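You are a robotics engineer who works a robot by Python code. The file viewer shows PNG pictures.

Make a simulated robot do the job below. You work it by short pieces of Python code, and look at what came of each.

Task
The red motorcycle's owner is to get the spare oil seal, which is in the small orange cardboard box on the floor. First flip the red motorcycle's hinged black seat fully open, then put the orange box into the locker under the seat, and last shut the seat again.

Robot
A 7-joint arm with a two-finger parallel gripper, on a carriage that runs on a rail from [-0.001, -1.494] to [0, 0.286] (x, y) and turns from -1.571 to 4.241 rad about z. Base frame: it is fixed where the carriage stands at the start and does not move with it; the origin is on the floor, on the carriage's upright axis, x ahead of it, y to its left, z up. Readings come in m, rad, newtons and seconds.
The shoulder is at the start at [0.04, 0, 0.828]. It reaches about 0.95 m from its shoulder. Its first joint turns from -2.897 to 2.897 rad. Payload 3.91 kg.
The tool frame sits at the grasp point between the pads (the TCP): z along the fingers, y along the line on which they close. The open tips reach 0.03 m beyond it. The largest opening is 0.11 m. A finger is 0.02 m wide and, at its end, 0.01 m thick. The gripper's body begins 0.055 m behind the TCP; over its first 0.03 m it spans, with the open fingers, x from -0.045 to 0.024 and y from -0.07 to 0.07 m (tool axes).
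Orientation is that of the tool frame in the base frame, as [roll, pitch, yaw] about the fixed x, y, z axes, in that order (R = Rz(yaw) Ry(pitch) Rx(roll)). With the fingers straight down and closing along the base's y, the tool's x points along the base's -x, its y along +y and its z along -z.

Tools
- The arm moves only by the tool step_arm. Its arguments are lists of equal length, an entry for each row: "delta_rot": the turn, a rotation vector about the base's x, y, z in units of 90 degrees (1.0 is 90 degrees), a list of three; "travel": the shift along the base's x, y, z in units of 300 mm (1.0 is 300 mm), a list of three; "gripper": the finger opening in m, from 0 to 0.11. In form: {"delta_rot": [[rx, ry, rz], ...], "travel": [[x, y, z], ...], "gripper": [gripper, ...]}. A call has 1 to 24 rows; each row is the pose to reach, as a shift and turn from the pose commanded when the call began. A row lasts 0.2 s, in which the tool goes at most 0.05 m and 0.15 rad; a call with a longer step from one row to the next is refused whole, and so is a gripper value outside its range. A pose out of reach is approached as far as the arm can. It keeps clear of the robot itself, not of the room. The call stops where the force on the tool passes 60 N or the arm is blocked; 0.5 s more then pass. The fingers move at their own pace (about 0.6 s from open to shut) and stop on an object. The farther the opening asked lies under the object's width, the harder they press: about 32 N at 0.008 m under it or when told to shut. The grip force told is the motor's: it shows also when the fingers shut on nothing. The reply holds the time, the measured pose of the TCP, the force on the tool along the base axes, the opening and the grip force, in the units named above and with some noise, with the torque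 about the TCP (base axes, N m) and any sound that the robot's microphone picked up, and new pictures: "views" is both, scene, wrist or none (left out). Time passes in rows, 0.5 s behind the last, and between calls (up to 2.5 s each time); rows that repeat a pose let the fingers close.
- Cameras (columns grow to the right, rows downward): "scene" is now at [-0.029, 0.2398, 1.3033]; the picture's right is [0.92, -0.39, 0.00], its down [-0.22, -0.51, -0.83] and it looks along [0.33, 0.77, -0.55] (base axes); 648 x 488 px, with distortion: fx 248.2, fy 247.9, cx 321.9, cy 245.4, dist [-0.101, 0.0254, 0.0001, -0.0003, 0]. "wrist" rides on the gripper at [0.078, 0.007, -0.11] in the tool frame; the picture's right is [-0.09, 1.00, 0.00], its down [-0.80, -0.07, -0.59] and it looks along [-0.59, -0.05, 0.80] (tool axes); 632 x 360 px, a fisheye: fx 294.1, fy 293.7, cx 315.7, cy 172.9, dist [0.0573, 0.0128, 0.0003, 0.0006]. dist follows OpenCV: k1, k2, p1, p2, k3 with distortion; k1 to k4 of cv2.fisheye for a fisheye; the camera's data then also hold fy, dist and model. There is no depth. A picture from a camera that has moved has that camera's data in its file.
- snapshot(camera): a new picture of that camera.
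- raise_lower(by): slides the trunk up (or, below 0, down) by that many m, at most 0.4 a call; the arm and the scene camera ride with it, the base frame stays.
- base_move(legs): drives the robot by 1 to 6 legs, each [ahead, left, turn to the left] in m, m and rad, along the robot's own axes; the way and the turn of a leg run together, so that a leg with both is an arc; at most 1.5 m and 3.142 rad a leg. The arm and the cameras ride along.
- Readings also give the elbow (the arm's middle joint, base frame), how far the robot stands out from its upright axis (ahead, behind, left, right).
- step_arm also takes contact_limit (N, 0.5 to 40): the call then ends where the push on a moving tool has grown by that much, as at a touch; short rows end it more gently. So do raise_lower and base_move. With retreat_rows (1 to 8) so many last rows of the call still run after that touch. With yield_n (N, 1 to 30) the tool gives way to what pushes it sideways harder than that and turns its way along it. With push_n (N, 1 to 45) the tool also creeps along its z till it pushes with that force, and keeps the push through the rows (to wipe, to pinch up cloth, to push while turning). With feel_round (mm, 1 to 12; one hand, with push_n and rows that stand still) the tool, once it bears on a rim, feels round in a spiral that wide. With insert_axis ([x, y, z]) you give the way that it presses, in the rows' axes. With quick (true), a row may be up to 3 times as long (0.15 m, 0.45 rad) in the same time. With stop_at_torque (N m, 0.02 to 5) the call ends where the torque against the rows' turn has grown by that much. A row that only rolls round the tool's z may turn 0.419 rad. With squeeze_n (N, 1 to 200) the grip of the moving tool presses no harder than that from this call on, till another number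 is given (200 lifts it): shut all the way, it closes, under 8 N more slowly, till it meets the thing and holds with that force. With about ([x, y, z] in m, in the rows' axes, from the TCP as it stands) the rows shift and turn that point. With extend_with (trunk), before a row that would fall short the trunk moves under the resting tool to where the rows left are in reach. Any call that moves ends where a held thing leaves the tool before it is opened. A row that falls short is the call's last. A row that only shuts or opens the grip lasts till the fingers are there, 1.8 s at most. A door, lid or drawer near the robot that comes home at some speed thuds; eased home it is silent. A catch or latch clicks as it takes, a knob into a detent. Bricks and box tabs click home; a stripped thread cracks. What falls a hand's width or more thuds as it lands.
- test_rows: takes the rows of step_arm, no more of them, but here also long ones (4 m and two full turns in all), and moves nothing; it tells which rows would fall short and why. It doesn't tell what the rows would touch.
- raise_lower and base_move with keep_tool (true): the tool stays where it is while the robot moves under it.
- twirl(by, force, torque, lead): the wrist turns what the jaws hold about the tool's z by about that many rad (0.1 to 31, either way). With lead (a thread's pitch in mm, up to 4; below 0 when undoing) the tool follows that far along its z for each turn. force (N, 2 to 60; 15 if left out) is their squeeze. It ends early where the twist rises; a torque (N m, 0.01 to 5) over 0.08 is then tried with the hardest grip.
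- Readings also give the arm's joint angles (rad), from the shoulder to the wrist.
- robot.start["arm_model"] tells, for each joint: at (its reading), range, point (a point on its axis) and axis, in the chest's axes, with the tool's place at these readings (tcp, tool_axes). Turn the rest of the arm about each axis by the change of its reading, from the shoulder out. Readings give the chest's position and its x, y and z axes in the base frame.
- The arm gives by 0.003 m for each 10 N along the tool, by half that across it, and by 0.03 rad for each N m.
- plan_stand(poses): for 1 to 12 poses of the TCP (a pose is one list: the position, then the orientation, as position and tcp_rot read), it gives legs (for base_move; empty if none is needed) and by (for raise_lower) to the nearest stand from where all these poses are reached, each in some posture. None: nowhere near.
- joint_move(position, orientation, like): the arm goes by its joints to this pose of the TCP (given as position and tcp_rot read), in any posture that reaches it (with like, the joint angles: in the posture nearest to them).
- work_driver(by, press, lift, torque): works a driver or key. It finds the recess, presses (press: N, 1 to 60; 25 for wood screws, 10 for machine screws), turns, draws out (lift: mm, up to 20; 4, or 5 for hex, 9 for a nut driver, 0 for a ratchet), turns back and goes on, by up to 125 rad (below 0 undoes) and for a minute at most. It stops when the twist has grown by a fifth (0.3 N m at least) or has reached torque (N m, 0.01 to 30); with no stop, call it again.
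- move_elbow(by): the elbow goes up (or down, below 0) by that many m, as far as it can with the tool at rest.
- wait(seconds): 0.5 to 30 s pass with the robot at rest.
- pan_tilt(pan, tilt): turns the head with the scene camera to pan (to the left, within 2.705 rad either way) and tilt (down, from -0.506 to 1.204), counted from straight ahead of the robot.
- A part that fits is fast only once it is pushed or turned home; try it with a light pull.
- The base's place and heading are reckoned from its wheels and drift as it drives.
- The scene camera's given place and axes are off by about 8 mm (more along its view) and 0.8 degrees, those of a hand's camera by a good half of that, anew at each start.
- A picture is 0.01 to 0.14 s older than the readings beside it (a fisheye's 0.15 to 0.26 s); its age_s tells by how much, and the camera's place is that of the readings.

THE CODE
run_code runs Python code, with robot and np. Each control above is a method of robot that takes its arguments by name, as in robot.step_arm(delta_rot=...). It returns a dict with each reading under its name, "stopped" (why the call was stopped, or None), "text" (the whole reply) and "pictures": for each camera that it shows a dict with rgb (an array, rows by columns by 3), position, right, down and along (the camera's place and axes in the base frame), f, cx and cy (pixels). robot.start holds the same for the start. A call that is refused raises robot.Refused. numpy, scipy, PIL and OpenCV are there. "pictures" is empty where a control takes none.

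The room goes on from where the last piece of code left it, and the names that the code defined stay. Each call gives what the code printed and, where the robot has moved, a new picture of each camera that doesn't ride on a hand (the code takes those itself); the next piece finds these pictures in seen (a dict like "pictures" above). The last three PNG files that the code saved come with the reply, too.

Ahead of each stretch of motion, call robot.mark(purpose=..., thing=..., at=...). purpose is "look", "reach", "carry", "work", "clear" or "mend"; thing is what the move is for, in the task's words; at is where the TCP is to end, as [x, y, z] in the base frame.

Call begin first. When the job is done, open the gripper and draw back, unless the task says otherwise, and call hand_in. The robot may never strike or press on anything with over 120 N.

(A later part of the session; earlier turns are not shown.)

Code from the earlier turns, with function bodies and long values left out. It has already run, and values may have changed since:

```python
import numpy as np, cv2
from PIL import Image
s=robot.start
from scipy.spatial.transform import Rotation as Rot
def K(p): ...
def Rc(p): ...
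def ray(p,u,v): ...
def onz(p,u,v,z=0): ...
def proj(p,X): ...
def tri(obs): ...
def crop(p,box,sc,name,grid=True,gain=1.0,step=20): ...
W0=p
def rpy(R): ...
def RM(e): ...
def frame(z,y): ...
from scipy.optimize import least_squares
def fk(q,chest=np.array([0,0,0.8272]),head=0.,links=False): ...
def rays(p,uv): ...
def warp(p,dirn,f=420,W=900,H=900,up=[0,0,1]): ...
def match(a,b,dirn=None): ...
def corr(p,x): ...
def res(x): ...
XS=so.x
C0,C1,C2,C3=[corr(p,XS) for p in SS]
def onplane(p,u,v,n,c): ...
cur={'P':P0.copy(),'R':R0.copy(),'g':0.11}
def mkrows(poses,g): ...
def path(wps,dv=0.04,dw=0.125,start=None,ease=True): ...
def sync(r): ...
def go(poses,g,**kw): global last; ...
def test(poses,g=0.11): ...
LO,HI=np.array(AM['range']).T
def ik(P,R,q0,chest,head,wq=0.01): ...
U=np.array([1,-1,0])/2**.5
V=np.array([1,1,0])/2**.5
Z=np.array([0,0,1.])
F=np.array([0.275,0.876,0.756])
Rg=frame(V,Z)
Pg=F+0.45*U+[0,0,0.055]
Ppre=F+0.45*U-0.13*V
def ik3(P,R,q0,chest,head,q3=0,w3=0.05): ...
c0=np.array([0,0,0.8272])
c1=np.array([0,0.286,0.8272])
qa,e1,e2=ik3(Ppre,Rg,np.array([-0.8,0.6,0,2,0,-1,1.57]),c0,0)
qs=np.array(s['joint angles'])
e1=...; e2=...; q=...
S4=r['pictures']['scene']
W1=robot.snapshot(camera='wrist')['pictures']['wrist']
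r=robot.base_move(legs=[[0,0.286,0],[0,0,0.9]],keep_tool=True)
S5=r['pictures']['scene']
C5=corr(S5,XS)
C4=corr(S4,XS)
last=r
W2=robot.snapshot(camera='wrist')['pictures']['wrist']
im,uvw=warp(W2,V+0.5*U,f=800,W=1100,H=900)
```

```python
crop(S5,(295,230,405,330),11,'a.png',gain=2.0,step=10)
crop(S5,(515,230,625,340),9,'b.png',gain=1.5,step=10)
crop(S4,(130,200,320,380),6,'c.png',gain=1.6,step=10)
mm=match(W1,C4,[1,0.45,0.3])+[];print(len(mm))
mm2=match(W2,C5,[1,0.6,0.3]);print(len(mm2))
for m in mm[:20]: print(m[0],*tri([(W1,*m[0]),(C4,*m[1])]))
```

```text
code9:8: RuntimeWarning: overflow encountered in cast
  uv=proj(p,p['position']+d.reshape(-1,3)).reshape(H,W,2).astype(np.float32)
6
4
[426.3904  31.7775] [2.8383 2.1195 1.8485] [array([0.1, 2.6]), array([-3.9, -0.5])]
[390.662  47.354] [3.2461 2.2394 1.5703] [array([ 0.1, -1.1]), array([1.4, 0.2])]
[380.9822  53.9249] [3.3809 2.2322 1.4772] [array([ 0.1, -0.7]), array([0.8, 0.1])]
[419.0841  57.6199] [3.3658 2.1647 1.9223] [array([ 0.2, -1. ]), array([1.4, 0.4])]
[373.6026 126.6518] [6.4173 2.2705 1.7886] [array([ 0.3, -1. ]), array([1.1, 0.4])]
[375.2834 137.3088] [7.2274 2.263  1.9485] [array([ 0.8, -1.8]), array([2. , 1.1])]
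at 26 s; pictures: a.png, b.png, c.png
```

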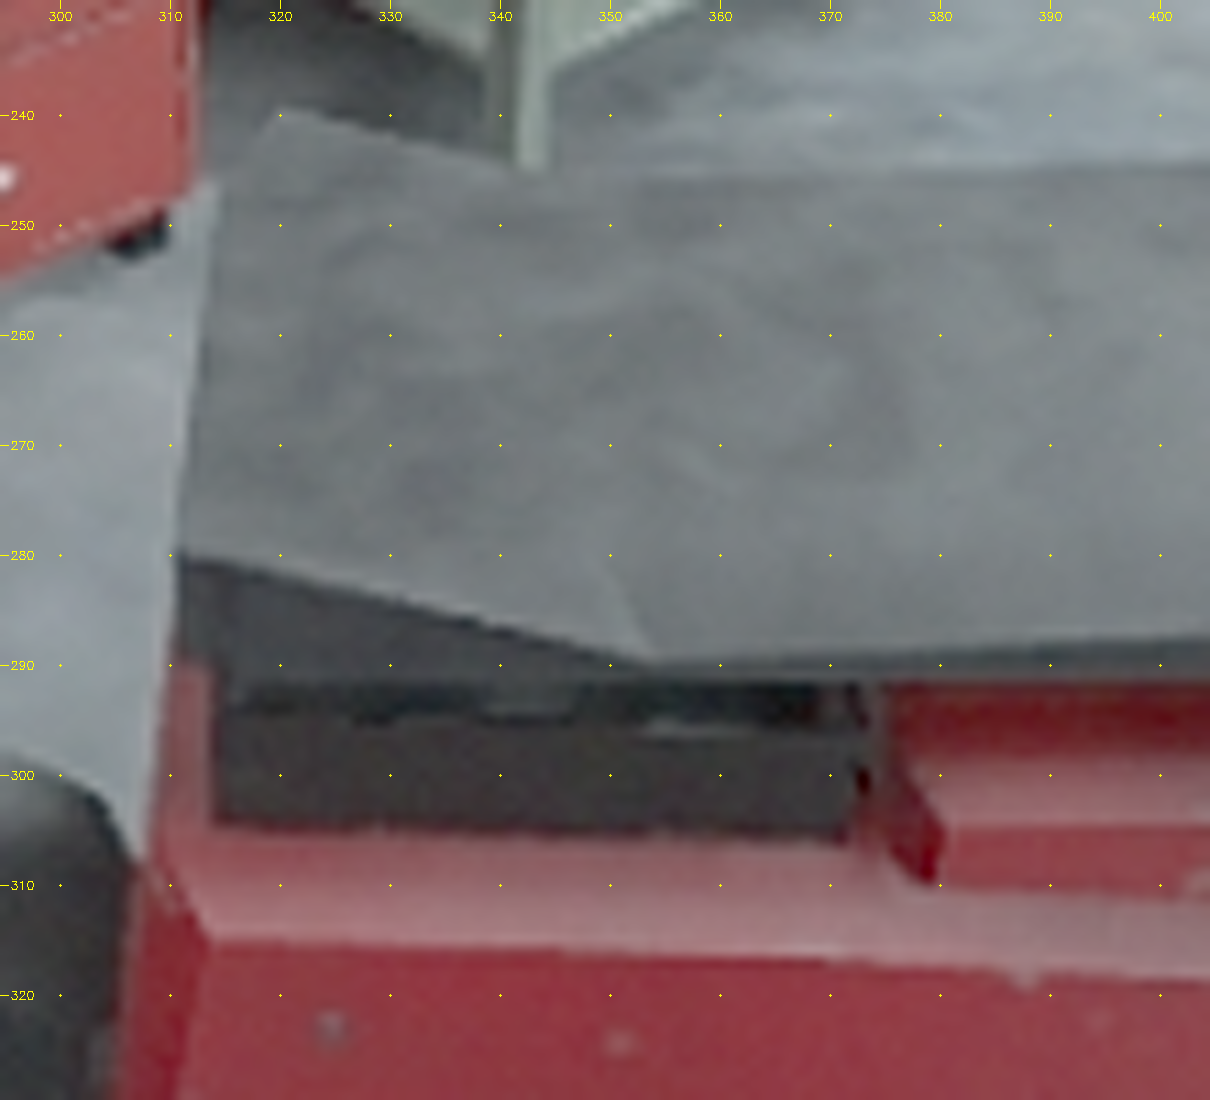

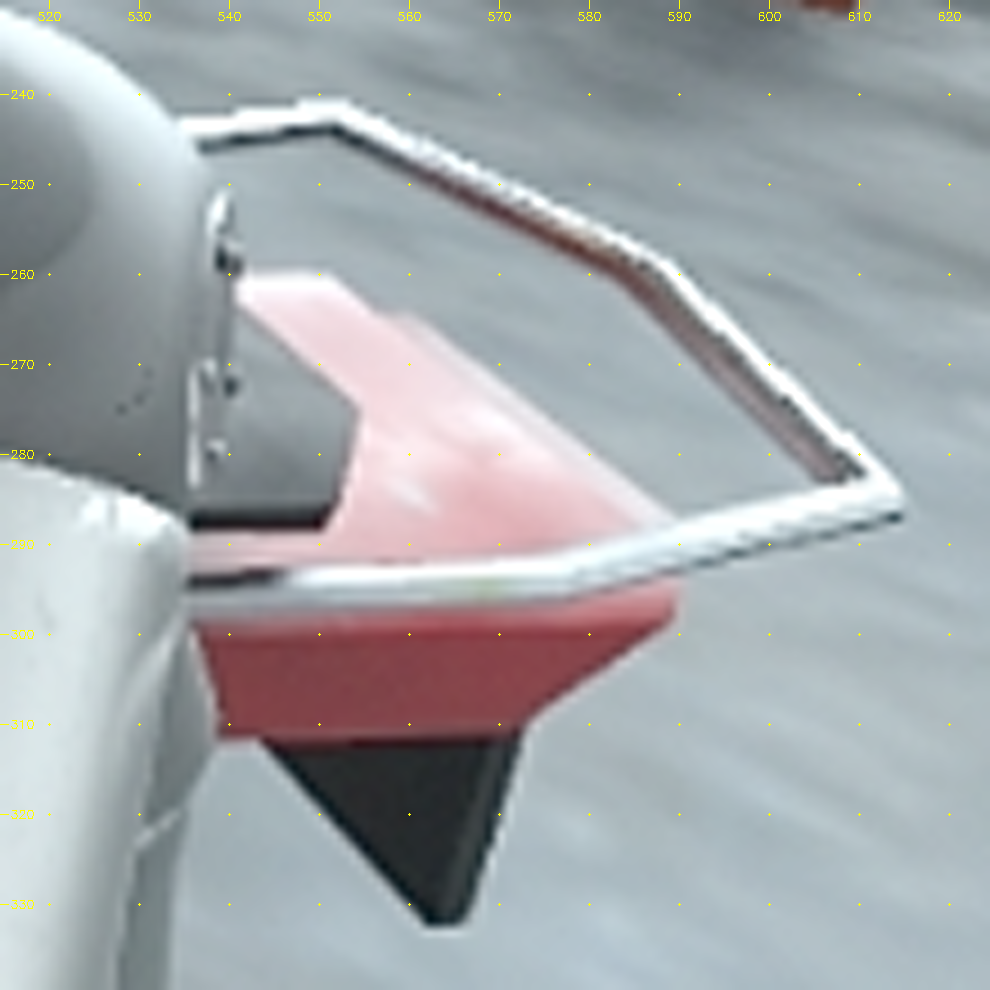

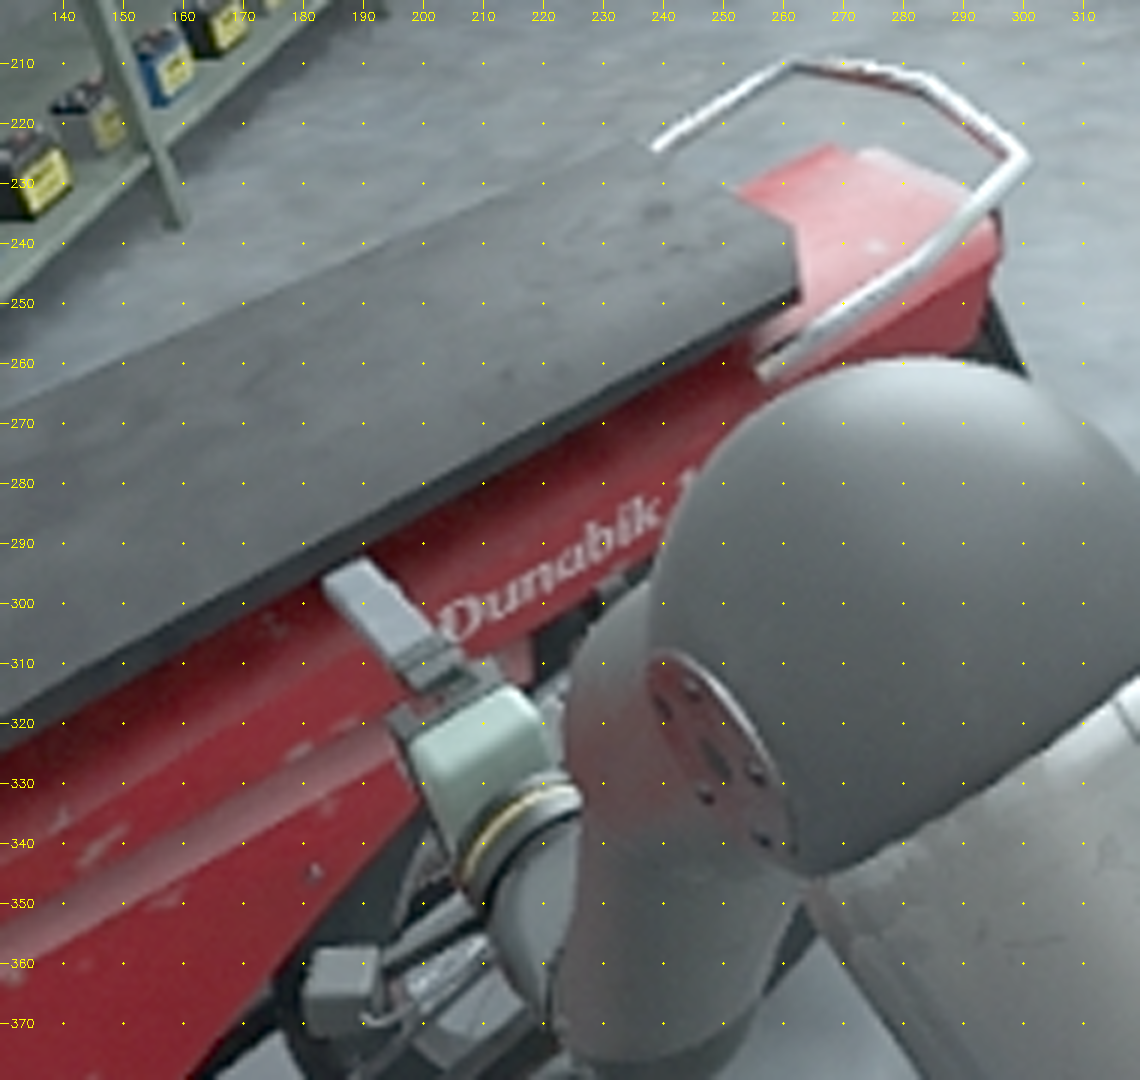

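```python
import warnings;warnings.filterwarnings('ignore')
def uvz(X): X=np.array(X);return np.array([(X-F)@U,(X-F)@V,X[2]])
pts={
'screw':[(C2,112,325),(W0,508.5,181.5),(C5,324.7,322.7)],
'screw2':[(C4,182,345),(W1,95,55),(C5,423.3,328.5)],
'lockerFLbot':[(C2,83.5,315.5),(W0,538.5,193.5),(C5,313.8,304.5)],
'lockerFLtop':[(C2,72,306),(C5,314,294.5)],
'lockerRLbot':[(C2,152.5,281),(C5,372,306.2)],
'lockerRLtop':[(C2,145.5,271.5),(C5,373,296)],
'seatFLlow':[(C2,64,304),(C5,310.5,289)],
'seatFLup':[(C2,53,293.5),(W0,562,232),(C5,311,279.8)],
'redcorner':[(C2,91,326),(W0,530,181),(C5,313.5,315)],
'seatFRtop':[(C2,54.5,241.5),(C0,353,220),(C5,320,239.3)],
'kinkL':[(C2,113,277.5),(C0,367.5,266.5),(C5,354,290)],
'redstepbot':[(C2,161,281.5),(C5,379.5,310)],
'redstepmid':[(C2,157.5,275.5),(C5,380.5,304.5),(C0,391.5,289)],
'seatRLlow':[(C2,298.5,190.5),(C0,588,311.3),(C5,550.5,288.5),(C4,263,250)],
'seatRLup':[(C2,298.5,187.5),(C0,590.5,308),(C5,552,285.5),(C4,263,247)],
'seatRLtop':[(C2,297.5,177.5),(C0,598.5,297),(C5,554.5,275),(C4,262,237)],
'railRbend':[(C2,298.5,150.5),(C0,621,265),(C5,552,242.5)],
'D':[(C2,239.5,241.5),(C0,475,312.5),(W1,216.5,143),(C4,204,307)],
'flap':[(C2,335,217),(C0,618,375.5),(C5,564,332.5)],
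'mirror':[(C0,186,137),(C5,118,174)],
'grip':[(C1,597,138),(C5,160,275)],
'speedo':[(C0,258,164),(C5,207,192)],
}
for k,v in pts.items():
    X,e=tri(v);print(k,X,uvz(X),np.abs(e).max())
print('fingertip',proj(C4,np.array([0.5018,0.4654,0.7831])+0.03*V+0.063*Z))
# edges in the rectified wrist picture
for x,ys in {250:[362,428,497,558,570,628,728],500:[366,424,484,535,540,592,675],850:[374,422,462,502,520,548,610]}.items():
    for nm,y,vv in zip(['top','upper edge','lower edge','under far','body far','body top','body mid'],ys,[0.035,0,0,0.27,0.22,0.05,0.01]):
        print(x,nm,uvz(onplane(W2,*uvw[y,x],V,F@V+vv)))
```

```text
screw [0.2918 0.8284 0.6272] [ 0.0455 -0.0218  0.6272] 1.1
screw2 [0.5534 0.593  0.5904] [ 0.3969 -0.0033  0.5904] 1.1
lockerFLbot [0.2796 0.8704 0.6915] [ 0.0072 -0.0008  0.6915] 1.3
lockerFLtop [0.2827 0.8744 0.7318] [0.0066 0.0043 0.7318] 0.1
lockerRLbot [0.426  0.7394 0.6833] [0.2033 0.0102 0.6833] 0.0
lockerRLtop [0.4293 0.7443 0.725 ] [0.2023 0.016  0.725 ] 0.0
seatFLlow [0.2828 0.8933 0.7408] [-0.0067  0.0178  0.7408] 0.6
seatFLup [0.2702 0.8572 0.8115] [ 0.0099 -0.0167  0.8115] 3.2
redcorner [0.2654 0.8568 0.662 ] [ 0.0068 -0.0203  0.662 ] 1.9
seatFRtop [0.4463 1.0316 0.8085] [0.0111 0.2312 0.8085] 0.3
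kinkL [0.3579 0.7695 0.7791] [ 0.1339 -0.0167  0.7791] 0.3
redstepbot [0.428  0.7097 0.685 ] [ 0.2258 -0.0095  0.685 ] 0.4
redstepmid [0.4301 0.7108 0.707 ] [ 0.2265 -0.0071  0.707 ] 1.2
seatRLlow [0.8119 0.3289 0.7978] [ 0.7665 -0.0072  0.7978] 0.5
seatRLup [0.8196 0.3297 0.806 ] [ 0.7714 -0.0012  0.806 ] 0.3
seatRLtop [0.854  0.3368 0.8282] [0.7907 0.0281 0.8282] 0.5
railRbend [1.119  0.3803 0.8262] [0.9473 0.2462 0.8262] 0.8
D [0.6349 0.5202 0.6825] [0.5061 0.0029 0.6825] 0.7
flap [1.0307 0.194  0.5197] [1.0166 0.0521 0.5197] 0.8
mirror [-0.0961  0.9639  1.1887] [-0.3246 -0.2003  1.1887] 0.8
grip [-0.0971  0.905   0.9922] [-0.2836 -0.2426  0.9922] 0.4
speedo [0.1095 1.1747 1.0438] [-0.3282  0.0942  1.0438] 0.5
fingertip [[186.6505 294.3879]]
250 top [0.4019 0.035  0.8203]
250 upper edge [0.3983 0.     0.7981]
250 lower edge [0.3983 0.     0.7787]
250 under far [0.4267 0.27   0.7272]
250 body far [0.4214 0.22   0.7271]
250 body top [0.4035 0.05   0.7313]
250 body mid [0.3993 0.01   0.7103]
500 top [0.4894 0.035  0.8231]
500 upper edge [0.4746 0.     0.8003]
500 lower edge [0.4746 0.     0.7809]
500 under far [0.5891 0.27   0.7333]
500 body far [0.5679 0.22   0.7359]
500 body top [0.4958 0.05   0.7362]
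500 body mid [0.4788 0.01   0.7159]
850 top [0.6684 0.035  0.8278]
850 upper edge [0.6308 0.     0.8034]
850 lower edge [0.6308 0.     0.787 ]
850 under far [0.9215 0.27   0.7464]
850 body far [0.8677 0.22   0.7366]
850 body top [0.6846 0.05   0.7431]
850 body mid [0.6415 0.01   0.7233]
at 26 s; pictures: none, as the robot has not moved
```

```python
crop(W2,(150,100,270,240),7,'a.png',gain=1.2,step=10)
crop(W0,(390,90,510,230),7,'b.png',gain=1.2,step=10)
Pm=np.array(last['position']);Rm=RM(last['tcp_rot'])
for x in (0.01,-0.01):
    for y in (-0.055,0.055): print(x,y,proj(W2,Pm+Rm@[x,y,0.03]))
```

```text
0.01 -0.055 [[214.2847 129.219 ]]
0.01 0.055 [[417.9298 113.1417]]
-0.01 -0.055 [[223.4275 159.3557]]
-0.01 0.055 [[414.5885 145.2019]]
at 26 s; pictures: a.png, b.png
```

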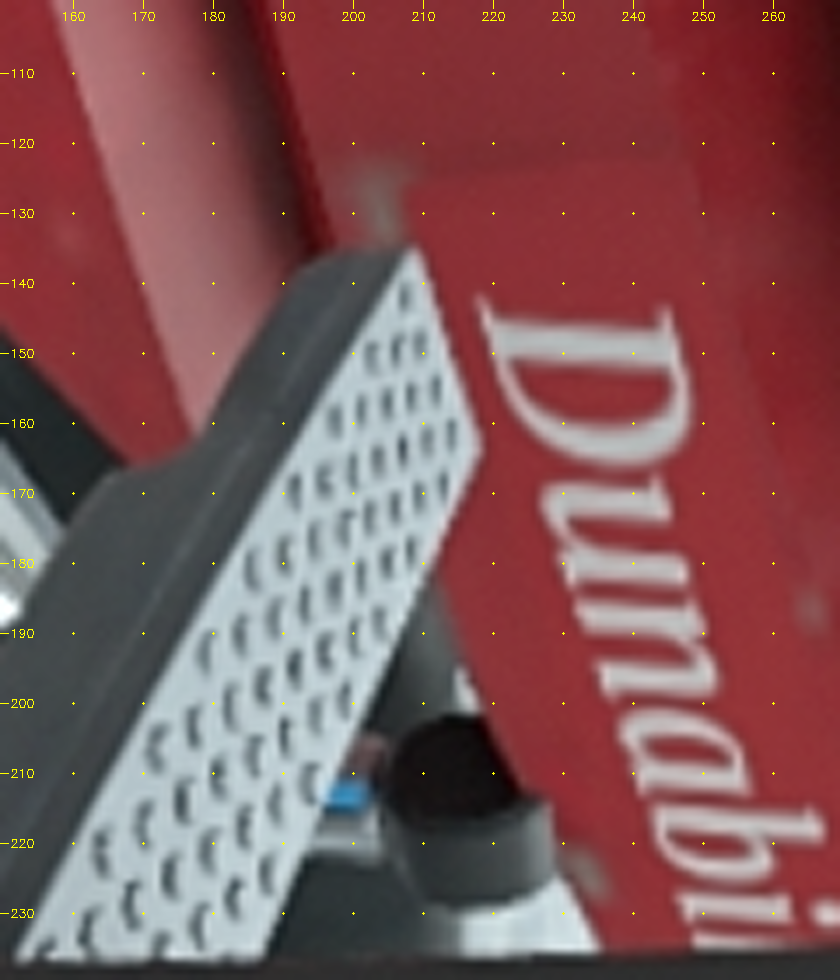

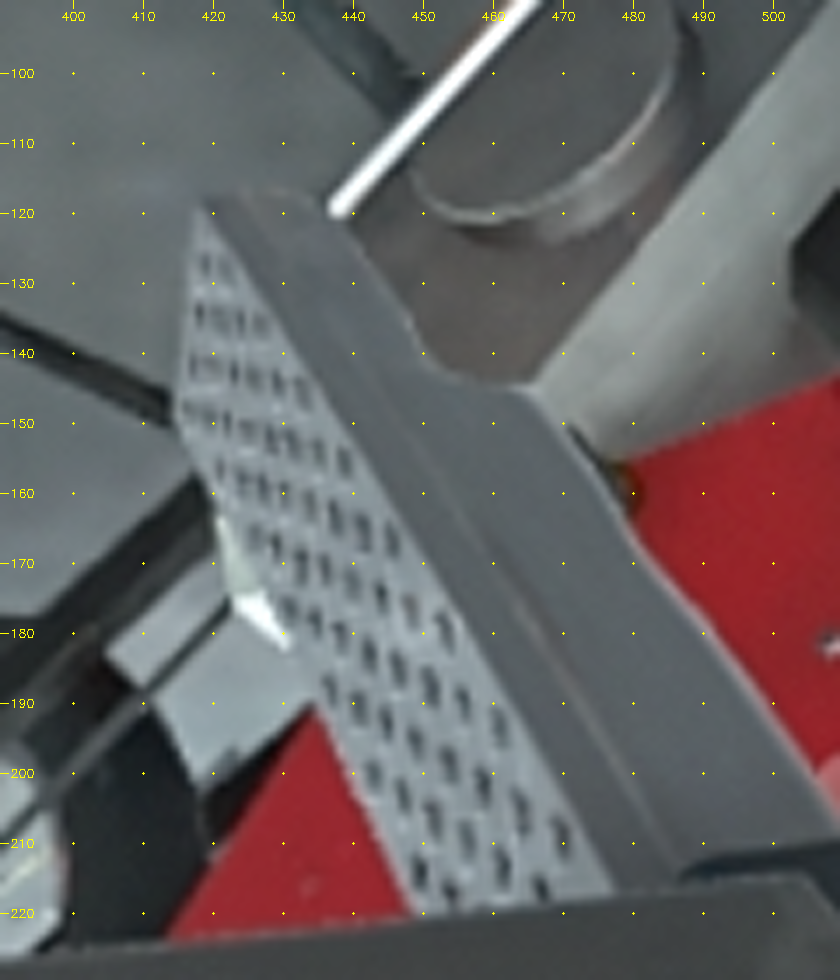

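```python
tips=[([0.01,-0.055,0.03],(208.3,134.5)),([-0.01,-0.055,0.03],(218.5,163.5)),([0.01,0.055,0.03],(417.8,118)),([-0.01,0.055,0.03],(414.3,149))]
far=[(W1,m[0],C4,m[1]) for m in mm[1:]]+[(W2,m[0],C5,m[1]) for m in mm2]+[(W1,m[0],C0,m[1]) for m in match(W1,C0,[1,0.7,0.3])]
print(len(far))
multi=[pts[k] for k in ('screw','screw2','lockerFLbot','redcorner','D')]+[[(C1,491,438),(W0,382,132),(C5,378,409),(C4,208,438)]]
def resw(x):
    o=[x[:3]/0.006,x[3:6]/0.004]
    w2=corr(W2,x)
    for t,uv in tips: o.append((proj(w2,Pm+Rm@t)[0]-uv)/1.5)
    for w,a,c,b in far:
        X,e=tri_([(corr(w,x),*a),(c,*b)]);o.append(e)
    for v in multi:
        X,e=tri_([(corr(p,x) if p['model']=='fisheye' else p,a,b) for p,a,b in v]);o.append(e)
    return np.concatenate(o)
def tri_(obs):
    X,_=tri(obs);return X,np.concatenate([proj(p,X)[0]-[u,v] for p,u,v in obs])
so=least_squares(resw,np.zeros(6),loss='soft_l1',x_scale=0.005,diff_step=None);XW=so.x;print(np.degrees(XW[:3]),XW[3:],np.round(so.fun,1))
D2=corr(W2,XW)
for x,ys in {250:[362,428,497,558,570,628,728],500:[366,424,484,535,540,592,675]}.items():
    for nm,y,vv in zip(['top','upper edge','lower edge','bottom','body far','body top','body mid'],ys,[0.025,-0.01,-0.01,0.025,0.22,0.04,0.0]):
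        print(x,nm,uvz(onplane(D2,*uvw[y,x],V,F@V+vv)))
for k,v in {'railLbend':[(C2,318,186),(C5,577,294),(C4,282,244.5),(C0,626,324.5)],'railRL':[(C2,337,168.5),(C5,612,284.5),(C4,299.5,226)],'railRR':[(C2,321,155),(C5,586,260),(C4,283,213.5)]}.items():
    X,e=tri(v);print(k,uvz(X),np.abs(e).max())
```

```text
13
[ 0.4459 -0.3203 -0.1345] [ 0.0026 -0.0014  0.0036] [ 1.3 -0.9 -0.4  0.6 -0.4  0.9  0.7 -1.   0.3  0.1 -0.2 -0.8 -0.1  0.4
  0.   0.1 -0.1  0.  -0.   0.5 -0.5 -0.  -0.   0.1 -0.1 -0.   0.  -0.1
  0.1  0.   0.4 -0.9  1.   0.5 -0.2 -0.6  0.6 -0.1 -0.3 -1.1  1.2 -0.2
 -0.2 -1.   1.2 -0.2 -0.2 -1.   1.3 -0.1  0.   0.2 -0.2  0.   0.   0.2
 -0.2  0.   0.8  3.4 -4.8  1.4  0.   0.1 -0.2  0.   0.2 -0.1  0.3  0.3
 -0.1  0.3 -0.3 -0.5 -0.3  0.4 -0.1  0.4  0.2 -0.1  0.4  0.1 -0.   0.2
 -0.2 -0.3 -0.5 -0.  -0.2  0.1  0.  -0.2  0.1 -0.5 -0.8  1.8 -0.4  0.4
  0.1 -0.3  0.  -0.   0.   0.4  0.1 -0.4]
250 top [0.3996 0.025  0.8199]
250 upper edge [ 0.3962 -0.01    0.799 ]
250 lower edge [ 0.3961 -0.01    0.7807]
250 bottom [0.3995 0.025  0.7599]
250 body far [0.4184 0.22   0.7276]
250 body top [0.401  0.04   0.7352]
250 body mid [ 0.3971 -0.      0.716 ]
500 top [0.4823 0.025  0.8224]
500 upper edge [ 0.4678 -0.01    0.801 ]
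500 lower edge [ 0.4678 -0.01    0.7827]
500 bottom [0.4823 0.025  0.7629]
500 body far [0.5632 0.22   0.7363]
500 body top [0.4886 0.04   0.7399]
500 body mid [0.472  0.     0.7213]
railLbend [ 0.8441 -0.0246  0.7948] 0.8
railRL [ 0.9588 -0.0052  0.8237] 0.4
railRR [0.9748 0.1168 0.8356] 0.7
at 26 s; pictures: none, as the robot has not moved
```

```python
def X3(u,v,z): P=F+u*U+v*V;P[2]=z;return P
Pg=X3(0.455,0.018,0.797)
robot.mark(purpose='reach',thing="red motorcycle's black seat",at=[float(a) for a in Pg])
sync(last)
r=go(path([(X3(0.455,-0.048,0.797),Rg)],dv=0.03),0.085)
W3=robot.snapshot(camera='wrist')['pictures']['wrist'];D3=corr(W3,XW)
im,uvw=warp(D3,V+0.6*U,f=800,W=1000,H=900)
Image.fromarray((255*(im/255.)**(1/1.6)).astype(np.uint8)).save('a.png')
```

```text
t: 27.6
position: [0.5618, 0.5202, 0.797]
tcp_rot: [1.572, -0.004, 2.355]
ft_force: [0.3, 0.1, 0.4]
moment: [-0.02, -0.02, 0.04]
grip_width: 0.0848
gripper_force: 0.1
joint angles: [0.26, 0.675, -0.576, 2.218, -0.574, -1.487, 2.042]
elbow: [0.246, 0.4609, 1.105]
joints allow a turn about the tool's z of: [1.222, -6.283]
trunk travel left (down, up): [-0.273, 0.317]
robot x, y, heading: [-0.001, 0.2865, 0.9]
stands out: [0.563, 1.633, 0.242, 1.332]
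chest position: [0.0005, 0.289, 0.8282]
chest axes: [[0.6224, 0.7827, 0.0], [-0.7827, 0.6224, 0.0], [0.0, 0.0, 1.0]]
head pan, tilt: [-0.051, 0.548]
stopped None err [-0.001  -0.0001  0.    ] [ 0.002   0.0037 -0.0012]
at 28 s; pictures: scene, a.png
```

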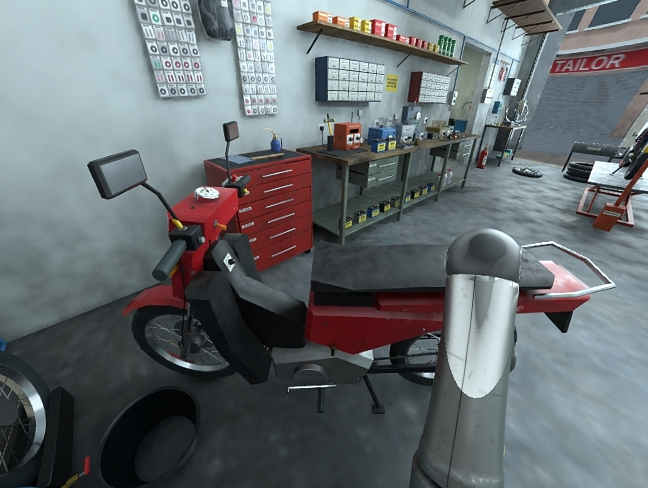

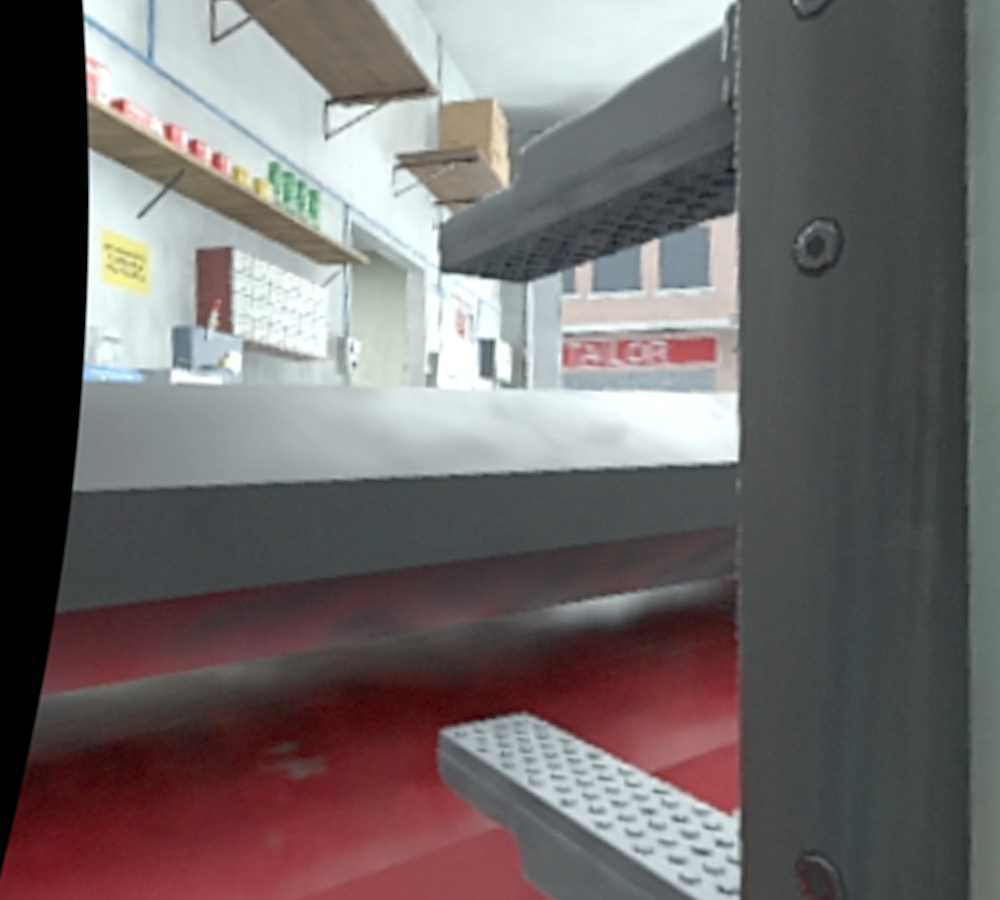

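```python
_,uv2=warp(W2,V+0.5*U,f=800,W=1100,H=900)
E={'top':([(250,362),(850,374)],[(100,383),(730,392)]),'upper':([(250,428),(850,422)],[(100,491),(730,463)]),'lower':([(250,497),(850,462)],[(100,606),(730,529)]),'bottom':([(250,558),(850,502)],[(100,685),(700,581)])}
for k,(a,b) in E.items():
    na=np.cross(*[ray(D2,*uv2[y,x]) for x,y in a]);nb=np.cross(*[ray(D3,*uvw[y,x]) for x,y in b])
    for u in (0.42,0.455,0.52):
        X=np.linalg.solve(np.array([na,nb,U]),[na@D2['position'],nb@D3['position'],F@U+u]);print(k,uvz(X))
X,e=tri([(D2,*uv2[634,368]),(D3,*uvw[768,298])]);print('scuff',uvz(X),e)
```

```text
top [0.42   0.0071 0.8187]
top [0.455  0.0095 0.8199]
top [0.52  0.014 0.822]
upper [ 0.42   -0.0015  0.7997]
upper [ 0.455  -0.0005  0.8004]
upper [0.52   0.0014 0.8018]
lower [ 0.42   -0.0057  0.7812]
lower [ 0.455  -0.0053  0.7824]
lower [ 0.52   -0.0046  0.7846]
bottom [0.42   0.0215 0.7611]
bottom [0.455  0.0225 0.7623]
bottom [0.52   0.0244 0.7646]
scuff [0.4379 0.0371 0.7297] [array([-0.4, -0.7]), array([0.6, 0.9])]
at 28 s; pictures: none, as the robot has not moved
```

```python
Pg=X3(0.455,0.018,0.798)
r=go(path([(Pg,Rg)],dv=0.025,ease=False),0.085,contact_limit=8,views='wrist')
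crop(r['pictures']['wrist'],(0,0,632,360),2,'a.png',gain=1.4,grid=False)
```

```text
t: 30.6
position: [0.6086, 0.5677, 0.7981]
tcp_rot: [1.572, -0.002, 2.355]
ft_force: [0.2, -0.3, 0.0]
moment: [-0.01, -0.01, 0.03]
grip_width: 0.0848
gripper_force: 0.1
joint angles: [0.229, 0.73, -0.534, 2.042, -0.508, -1.351, 2.087]
elbow: [0.2551, 0.4768, 1.0874]
joints allow a turn about the tool's z of: [3.84, -6.283]
trunk travel left (down, up): [-0.273, 0.317]
robot x, y, heading: [-0.001, 0.2865, 0.9]
stands out: [0.629, 1.633, 0.242, 1.332]
chest position: [0.0006, 0.289, 0.8275]
chest axes: [[0.6224, 0.7827, 0.0], [-0.7827, 0.6224, 0.0], [0.0, 0.0, 1.0]]
head pan, tilt: [-0.051, 0.548]
stopped None err [-0.0009  0.0007  0.0001] [ 0.0006  0.0023 -0.0012]
at 31 s; pictures: scene, a.png
```

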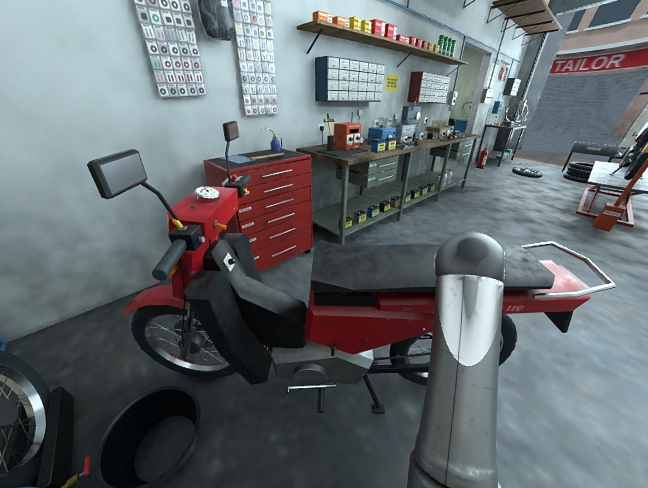

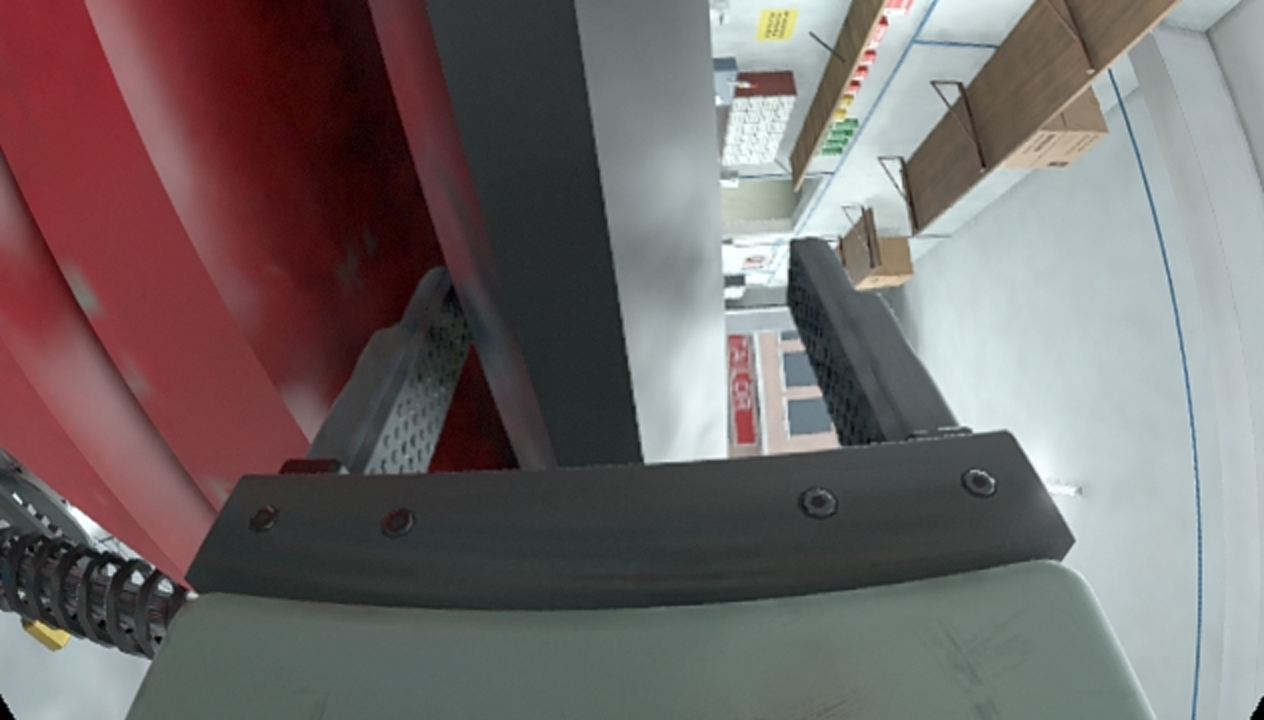

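```python
def RV(a): return Rot.from_rotvec(-V*np.radians(a)).as_matrix()
Pc=X3(0.455,0.018,0.794);Rc0=RV(2)@Rg
r=go([(Pc,Rc0)]*4,0.0,squeeze_n=22)
H=X3(0.0,0.018,0.745)
def arc(a,Pb=None,Rb=None):
    Pb=Pc if Pb is None else Pb;Rb=Rc0 if Rb is None else Rb
    return (H+RV(a)@(Pb-H),RV(a)@Rb)
test([arc(a) for a in np.arange(5,116,5)],0.0)
```

```text
t: 32.2
position: [0.609, 0.5674, 0.7931]
tcp_rot: [1.572, 0.038, 2.355]
ft_force: [-0.9, -0.9, -6.9]
mean force: [0.33, -0.26, -1.04]
moment: [-0.16, 0.15, 0.09]
grip_width: 0.06
gripper_force: 19.2
joint angles: [0.227, 0.747, -0.538, 2.04, -0.501, -1.365, 2.049]
elbow: [0.2558, 0.4781, 1.0854]
joints allow a turn about the tool's z of: [3.84, -6.283]
trunk travel left (down, up): [-0.273, 0.317]
robot x, y, heading: [-0.001, 0.2865, 0.9]
stands out: [0.629, 1.633, 0.242, 1.332]
chest position: [0.001, 0.2892, 0.8273]
chest axes: [[0.6224, 0.7827, -0.0007], [-0.7827, 0.6224, 0.0004], [0.0007, 0.0003, 1.0]]
head pan, tilt: [-0.051, 0.548]
stopped None err [-0.0005  0.0004 -0.0009] [-0.003  -0.0013 -0.0012]
23 every row is in reach
at 32 s; pictures: scene
```

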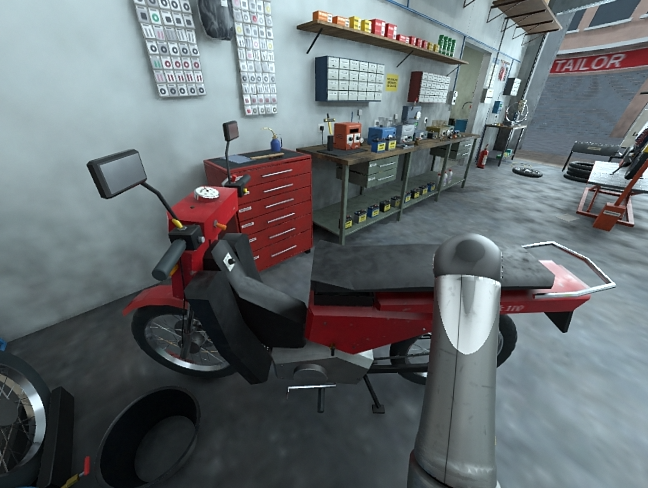

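```python
robot.mark(purpose='work',thing="red motorcycle's black seat",at=[float(a) for a in arc(95)[0]])
Wg0=robot.snapshot(camera='wrist')['pictures']['wrist']
r=go([arc(a) for a in (1,2.5,4.5,7,10,13,16,19,21)],0.0,yield_n=10,views='both')
def rep(r):
    f=np.array(r['ft_force']);m=np.array(r['moment']);P=np.array(r['position']);R=RM(r['tcp_rot'])
    a=-np.degrees(Rot.from_matrix(R@Rc0.T).as_rotvec()@V)
    d=P-H;print('uvz',uvz(P),'roll',round(a,1),'r',round(np.hypot(d@U,d[2]),4),'ang',round(np.degrees(np.arctan2(d[2],d@U)-np.arctan2((Pc-H)[2],(Pc-H)@U)),1),'F tool',R.T@f,'M tool',R.T@m)
rep(r)
crop(r['pictures']['scene'],(250,130,600,380),4,'a.png',gain=1.8,step=20)
Image.fromarray(np.vstack([Wg0['rgb'],r['pictures']['wrist']['rgb']])).save('b.png')
```

```text
t: 34.6
position: [0.5774, 0.5985, 0.9485]
tcp_rot: [1.586, 0.384, 2.348]
ft_force: [7.2, -7.1, -34.2]
moment: [0.25, 0.35, -0.12]
grip_width: 0.0608
gripper_force: 18.3
joint angles: [0.024, 0.351, -0.639, 2.066, -0.616, -0.976, 1.791]
elbow: [0.1432, 0.4269, 1.175]
joints allow a turn about the tool's z of: [1.396, -6.283]
trunk travel left (down, up): [-0.273, 0.317]
robot x, y, heading: [-0.001, 0.2865, 0.9]
stands out: [0.636, 1.633, 0.241, 1.332]
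chest position: [0.0012, 0.2888, 0.8292]
chest axes: [[0.6225, 0.7826, -0.0015], [-0.7826, 0.6225, 0.0014], [0.002, 0.0004, 1.0]]
head pan, tilt: [-0.051, 0.548]
stopped None err [ 0.0017 -0.0023 -0.0053] [ 0.0025  0.0222 -0.014 ]
uvz [0.4101 0.0176 0.9485] roll 20.0 r 0.4578 ang 20.2 F tool [  3.438  -35.4907   0.6932] M tool [ 0.1137 -0.077   0.4249]
at 35 s; pictures: scene, a.png, b.png
```

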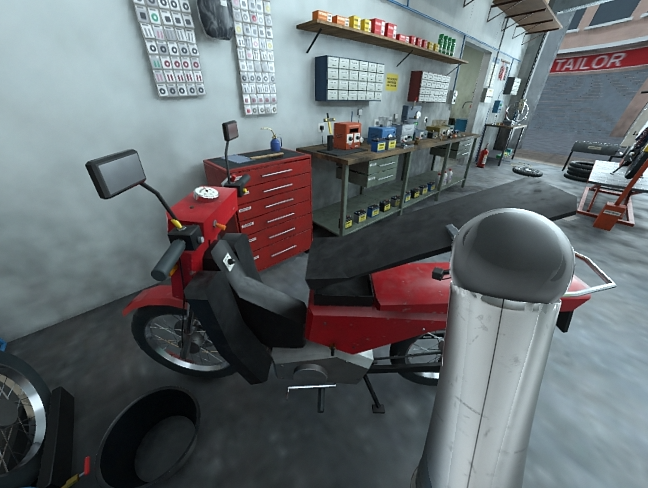

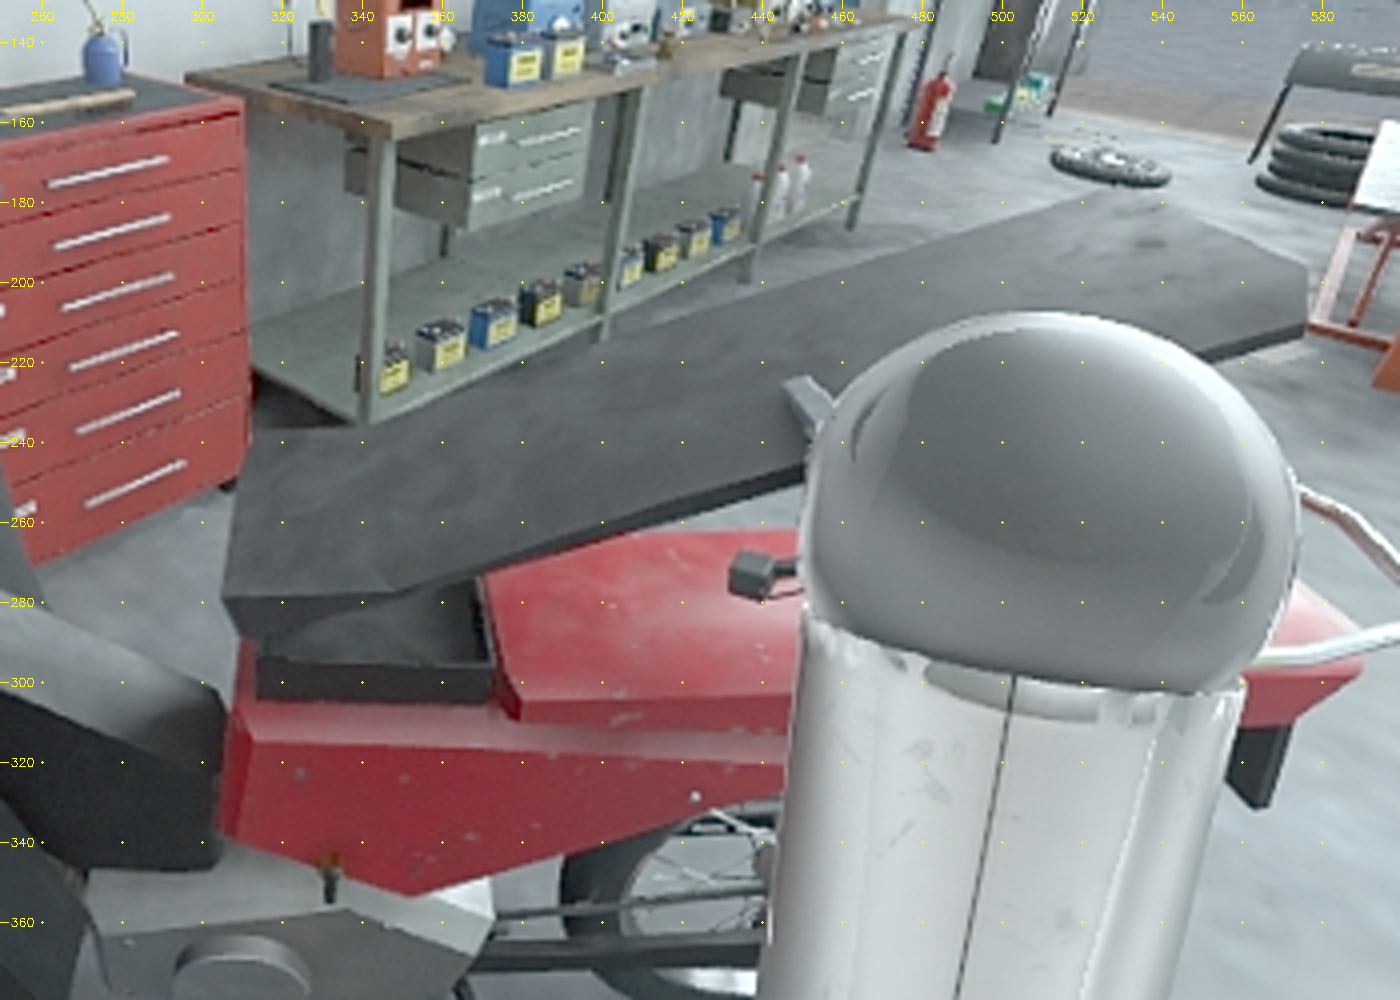

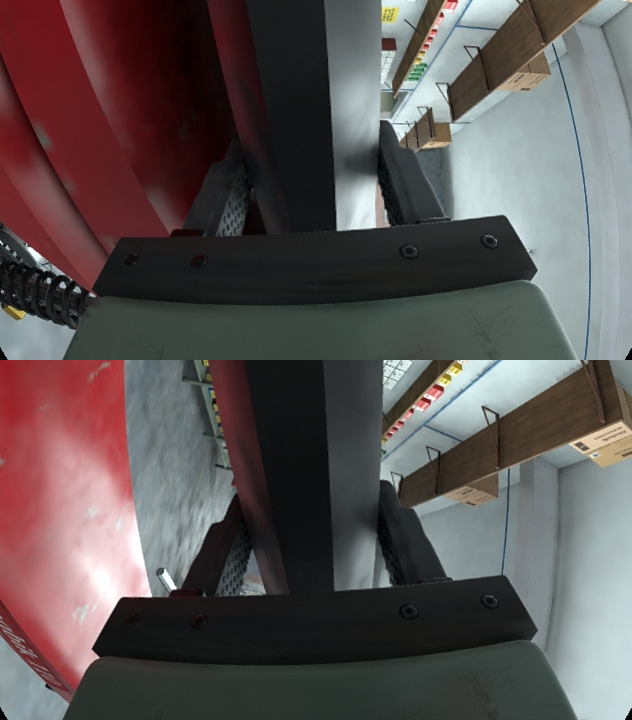

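```python
S6=r['pictures']['scene'];C6=corr(S6,XS)
crop(S6,(295,230,405,330),11,'a.png',gain=2.0,step=10)
crop(S6,(500,160,600,240),10,'b.png',gain=1.5,step=10)
prs=[((354,290),(349.5,278.5),-0.0167),((550.5,288.5),(576,213.5),-0.005),((554.5,275),(576,196),0.026),((311,279.8),(305.5,279),-0.0167),((310.5,289),(309.5,289.5),-0.0167)]
A=[uvz(onplane(C5,*a,V,F@V+v))[[0,2]] for a,b,v in prs]+[uvz([0.609,0.5674,0.7931])[[0,2]]]
Bq=[uvz(onplane(C6,*b,V,F@V+v))[[0,2]] for a,b,v in prs]+[uvz(r['position'])[[0,2]]]
A=np.array(A);Bq=np.array(Bq);print(np.c_[A,Bq])
def f(x):
    c,sn=np.cos(x[2]),np.sin(x[2]);return (((A-x[:2])@np.array([[c,sn],[-sn,c]])+x[:2]-Bq)*np.array([1,1,1,1,1,3])[:,None]).ravel()
o=least_squares(f,[0,0.745,0.35]);print(o.x[:2],np.degrees(o.x[2]),o.fun)
```

```text
[[ 0.1335  0.7777  0.1175  0.8226]
 [ 0.7683  0.798   0.7069  1.0569]
 [ 0.7888  0.8293  0.7126  1.0943]
 [ 0.0002  0.8115 -0.0155  0.8136]
 [-0.0021  0.774  -0.0042  0.7716]
 [ 0.4544  0.7931  0.4101  0.9485]]
[-0.0055  0.7498] 20.027364259396673 [-0.0019  0.001  -0.0019  0.0032  0.0009  0.0022 -0.0058 -0.0038 -0.0064
  0.0021  0.005  -0.0016]
at 35 s; pictures: a.png, b.png
```

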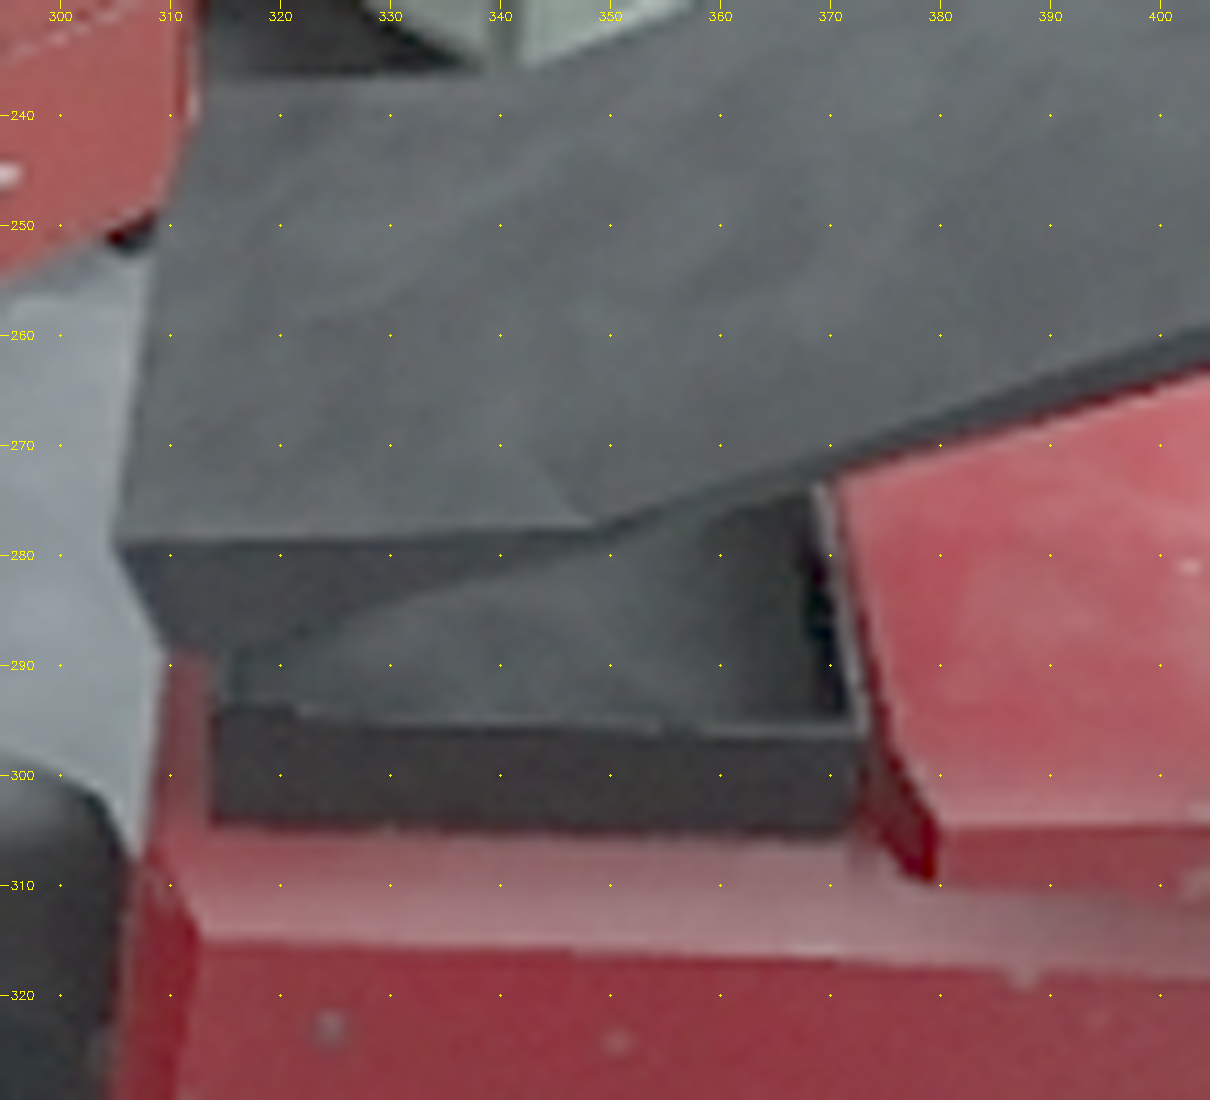

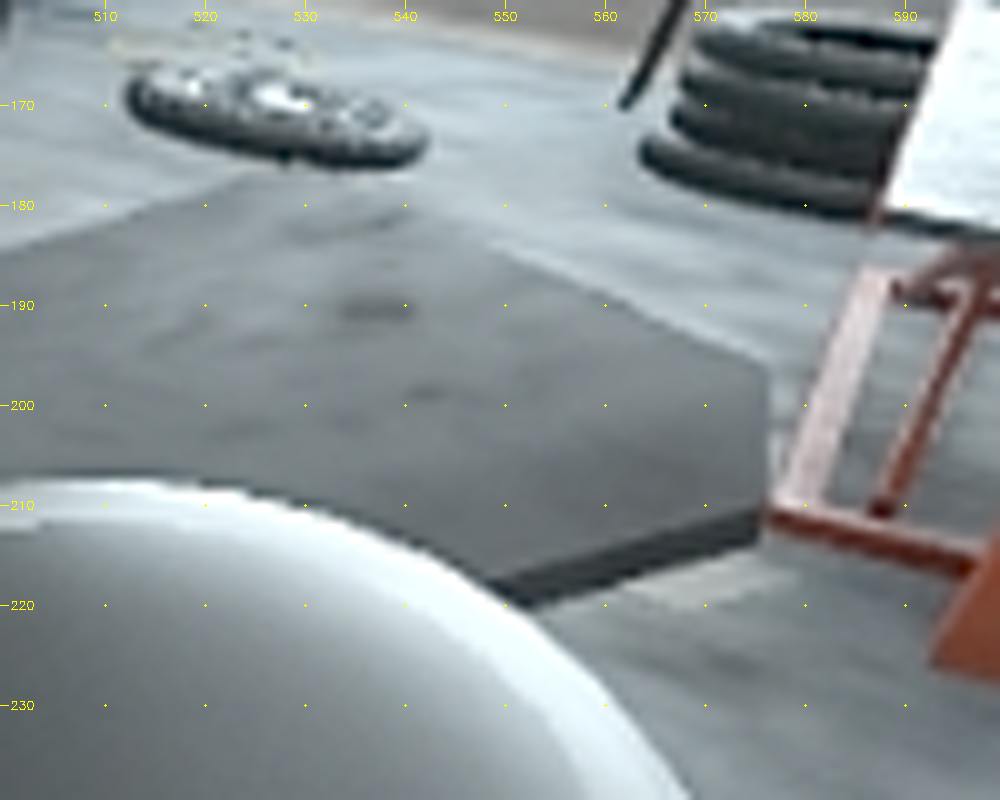

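```python
cur['P'],cur['R']=arc(21)
ps=[arc(a) for a in (23,26.5,31,35.5,40,44.5,49,53.5,58,62,65.5,68)]
test(ps,0.0)
r=go(ps,0.0,views='both');rep(r)
crop(r['pictures']['scene'],(200,0,600,380),3,'a.png',gain=1.8,step=20)
Image.fromarray(np.vstack([Wg0['rgb'],r['pictures']['wrist']['rgb']])).save('b.png')
```

```text
12 every row is in reach
t: 37.5
position: [0.3809, 0.7904, 1.189]
tcp_rot: [1.588, 1.197, 2.338]
ft_force: [2.5, -22.2, -18.0]
moment: [0.36, 0.5, -0.55]
grip_width: 0.0618
gripper_force: 19.2
joint angles: [-0.302, -0.024, -0.178, 1.751, 1.075, -0.311, -0.686]
elbow: [0.0406, 0.345, 1.2093]
joints allow a turn about the tool's z of: [3.491, -2.269]
trunk travel left (down, up): [-0.273, 0.317]
robot x, y, heading: [-0.001, 0.2865, 0.9]
stands out: [0.666, 1.633, 0.24, 1.332]
chest position: [0.0009, 0.2873, 0.8286]
chest axes: [[0.6225, 0.7826, 0.0004], [-0.7826, 0.6225, 0.0015], [0.0009, -0.0012, 1.0]]
head pan, tilt: [-0.051, 0.548]
stopped None err [ 0.0048 -0.0099  0.0038] [ 0.0134  0.0217 -0.0343]
uvz [0.1354 0.0144 1.189 ] roll 66.6 r 0.4642 ang 66.9 F tool [ 10.288  -23.2962 -13.2111] M tool [ 0.5522 -0.0879  0.6078]
at 38 s; pictures: scene, a.png, b.png
```

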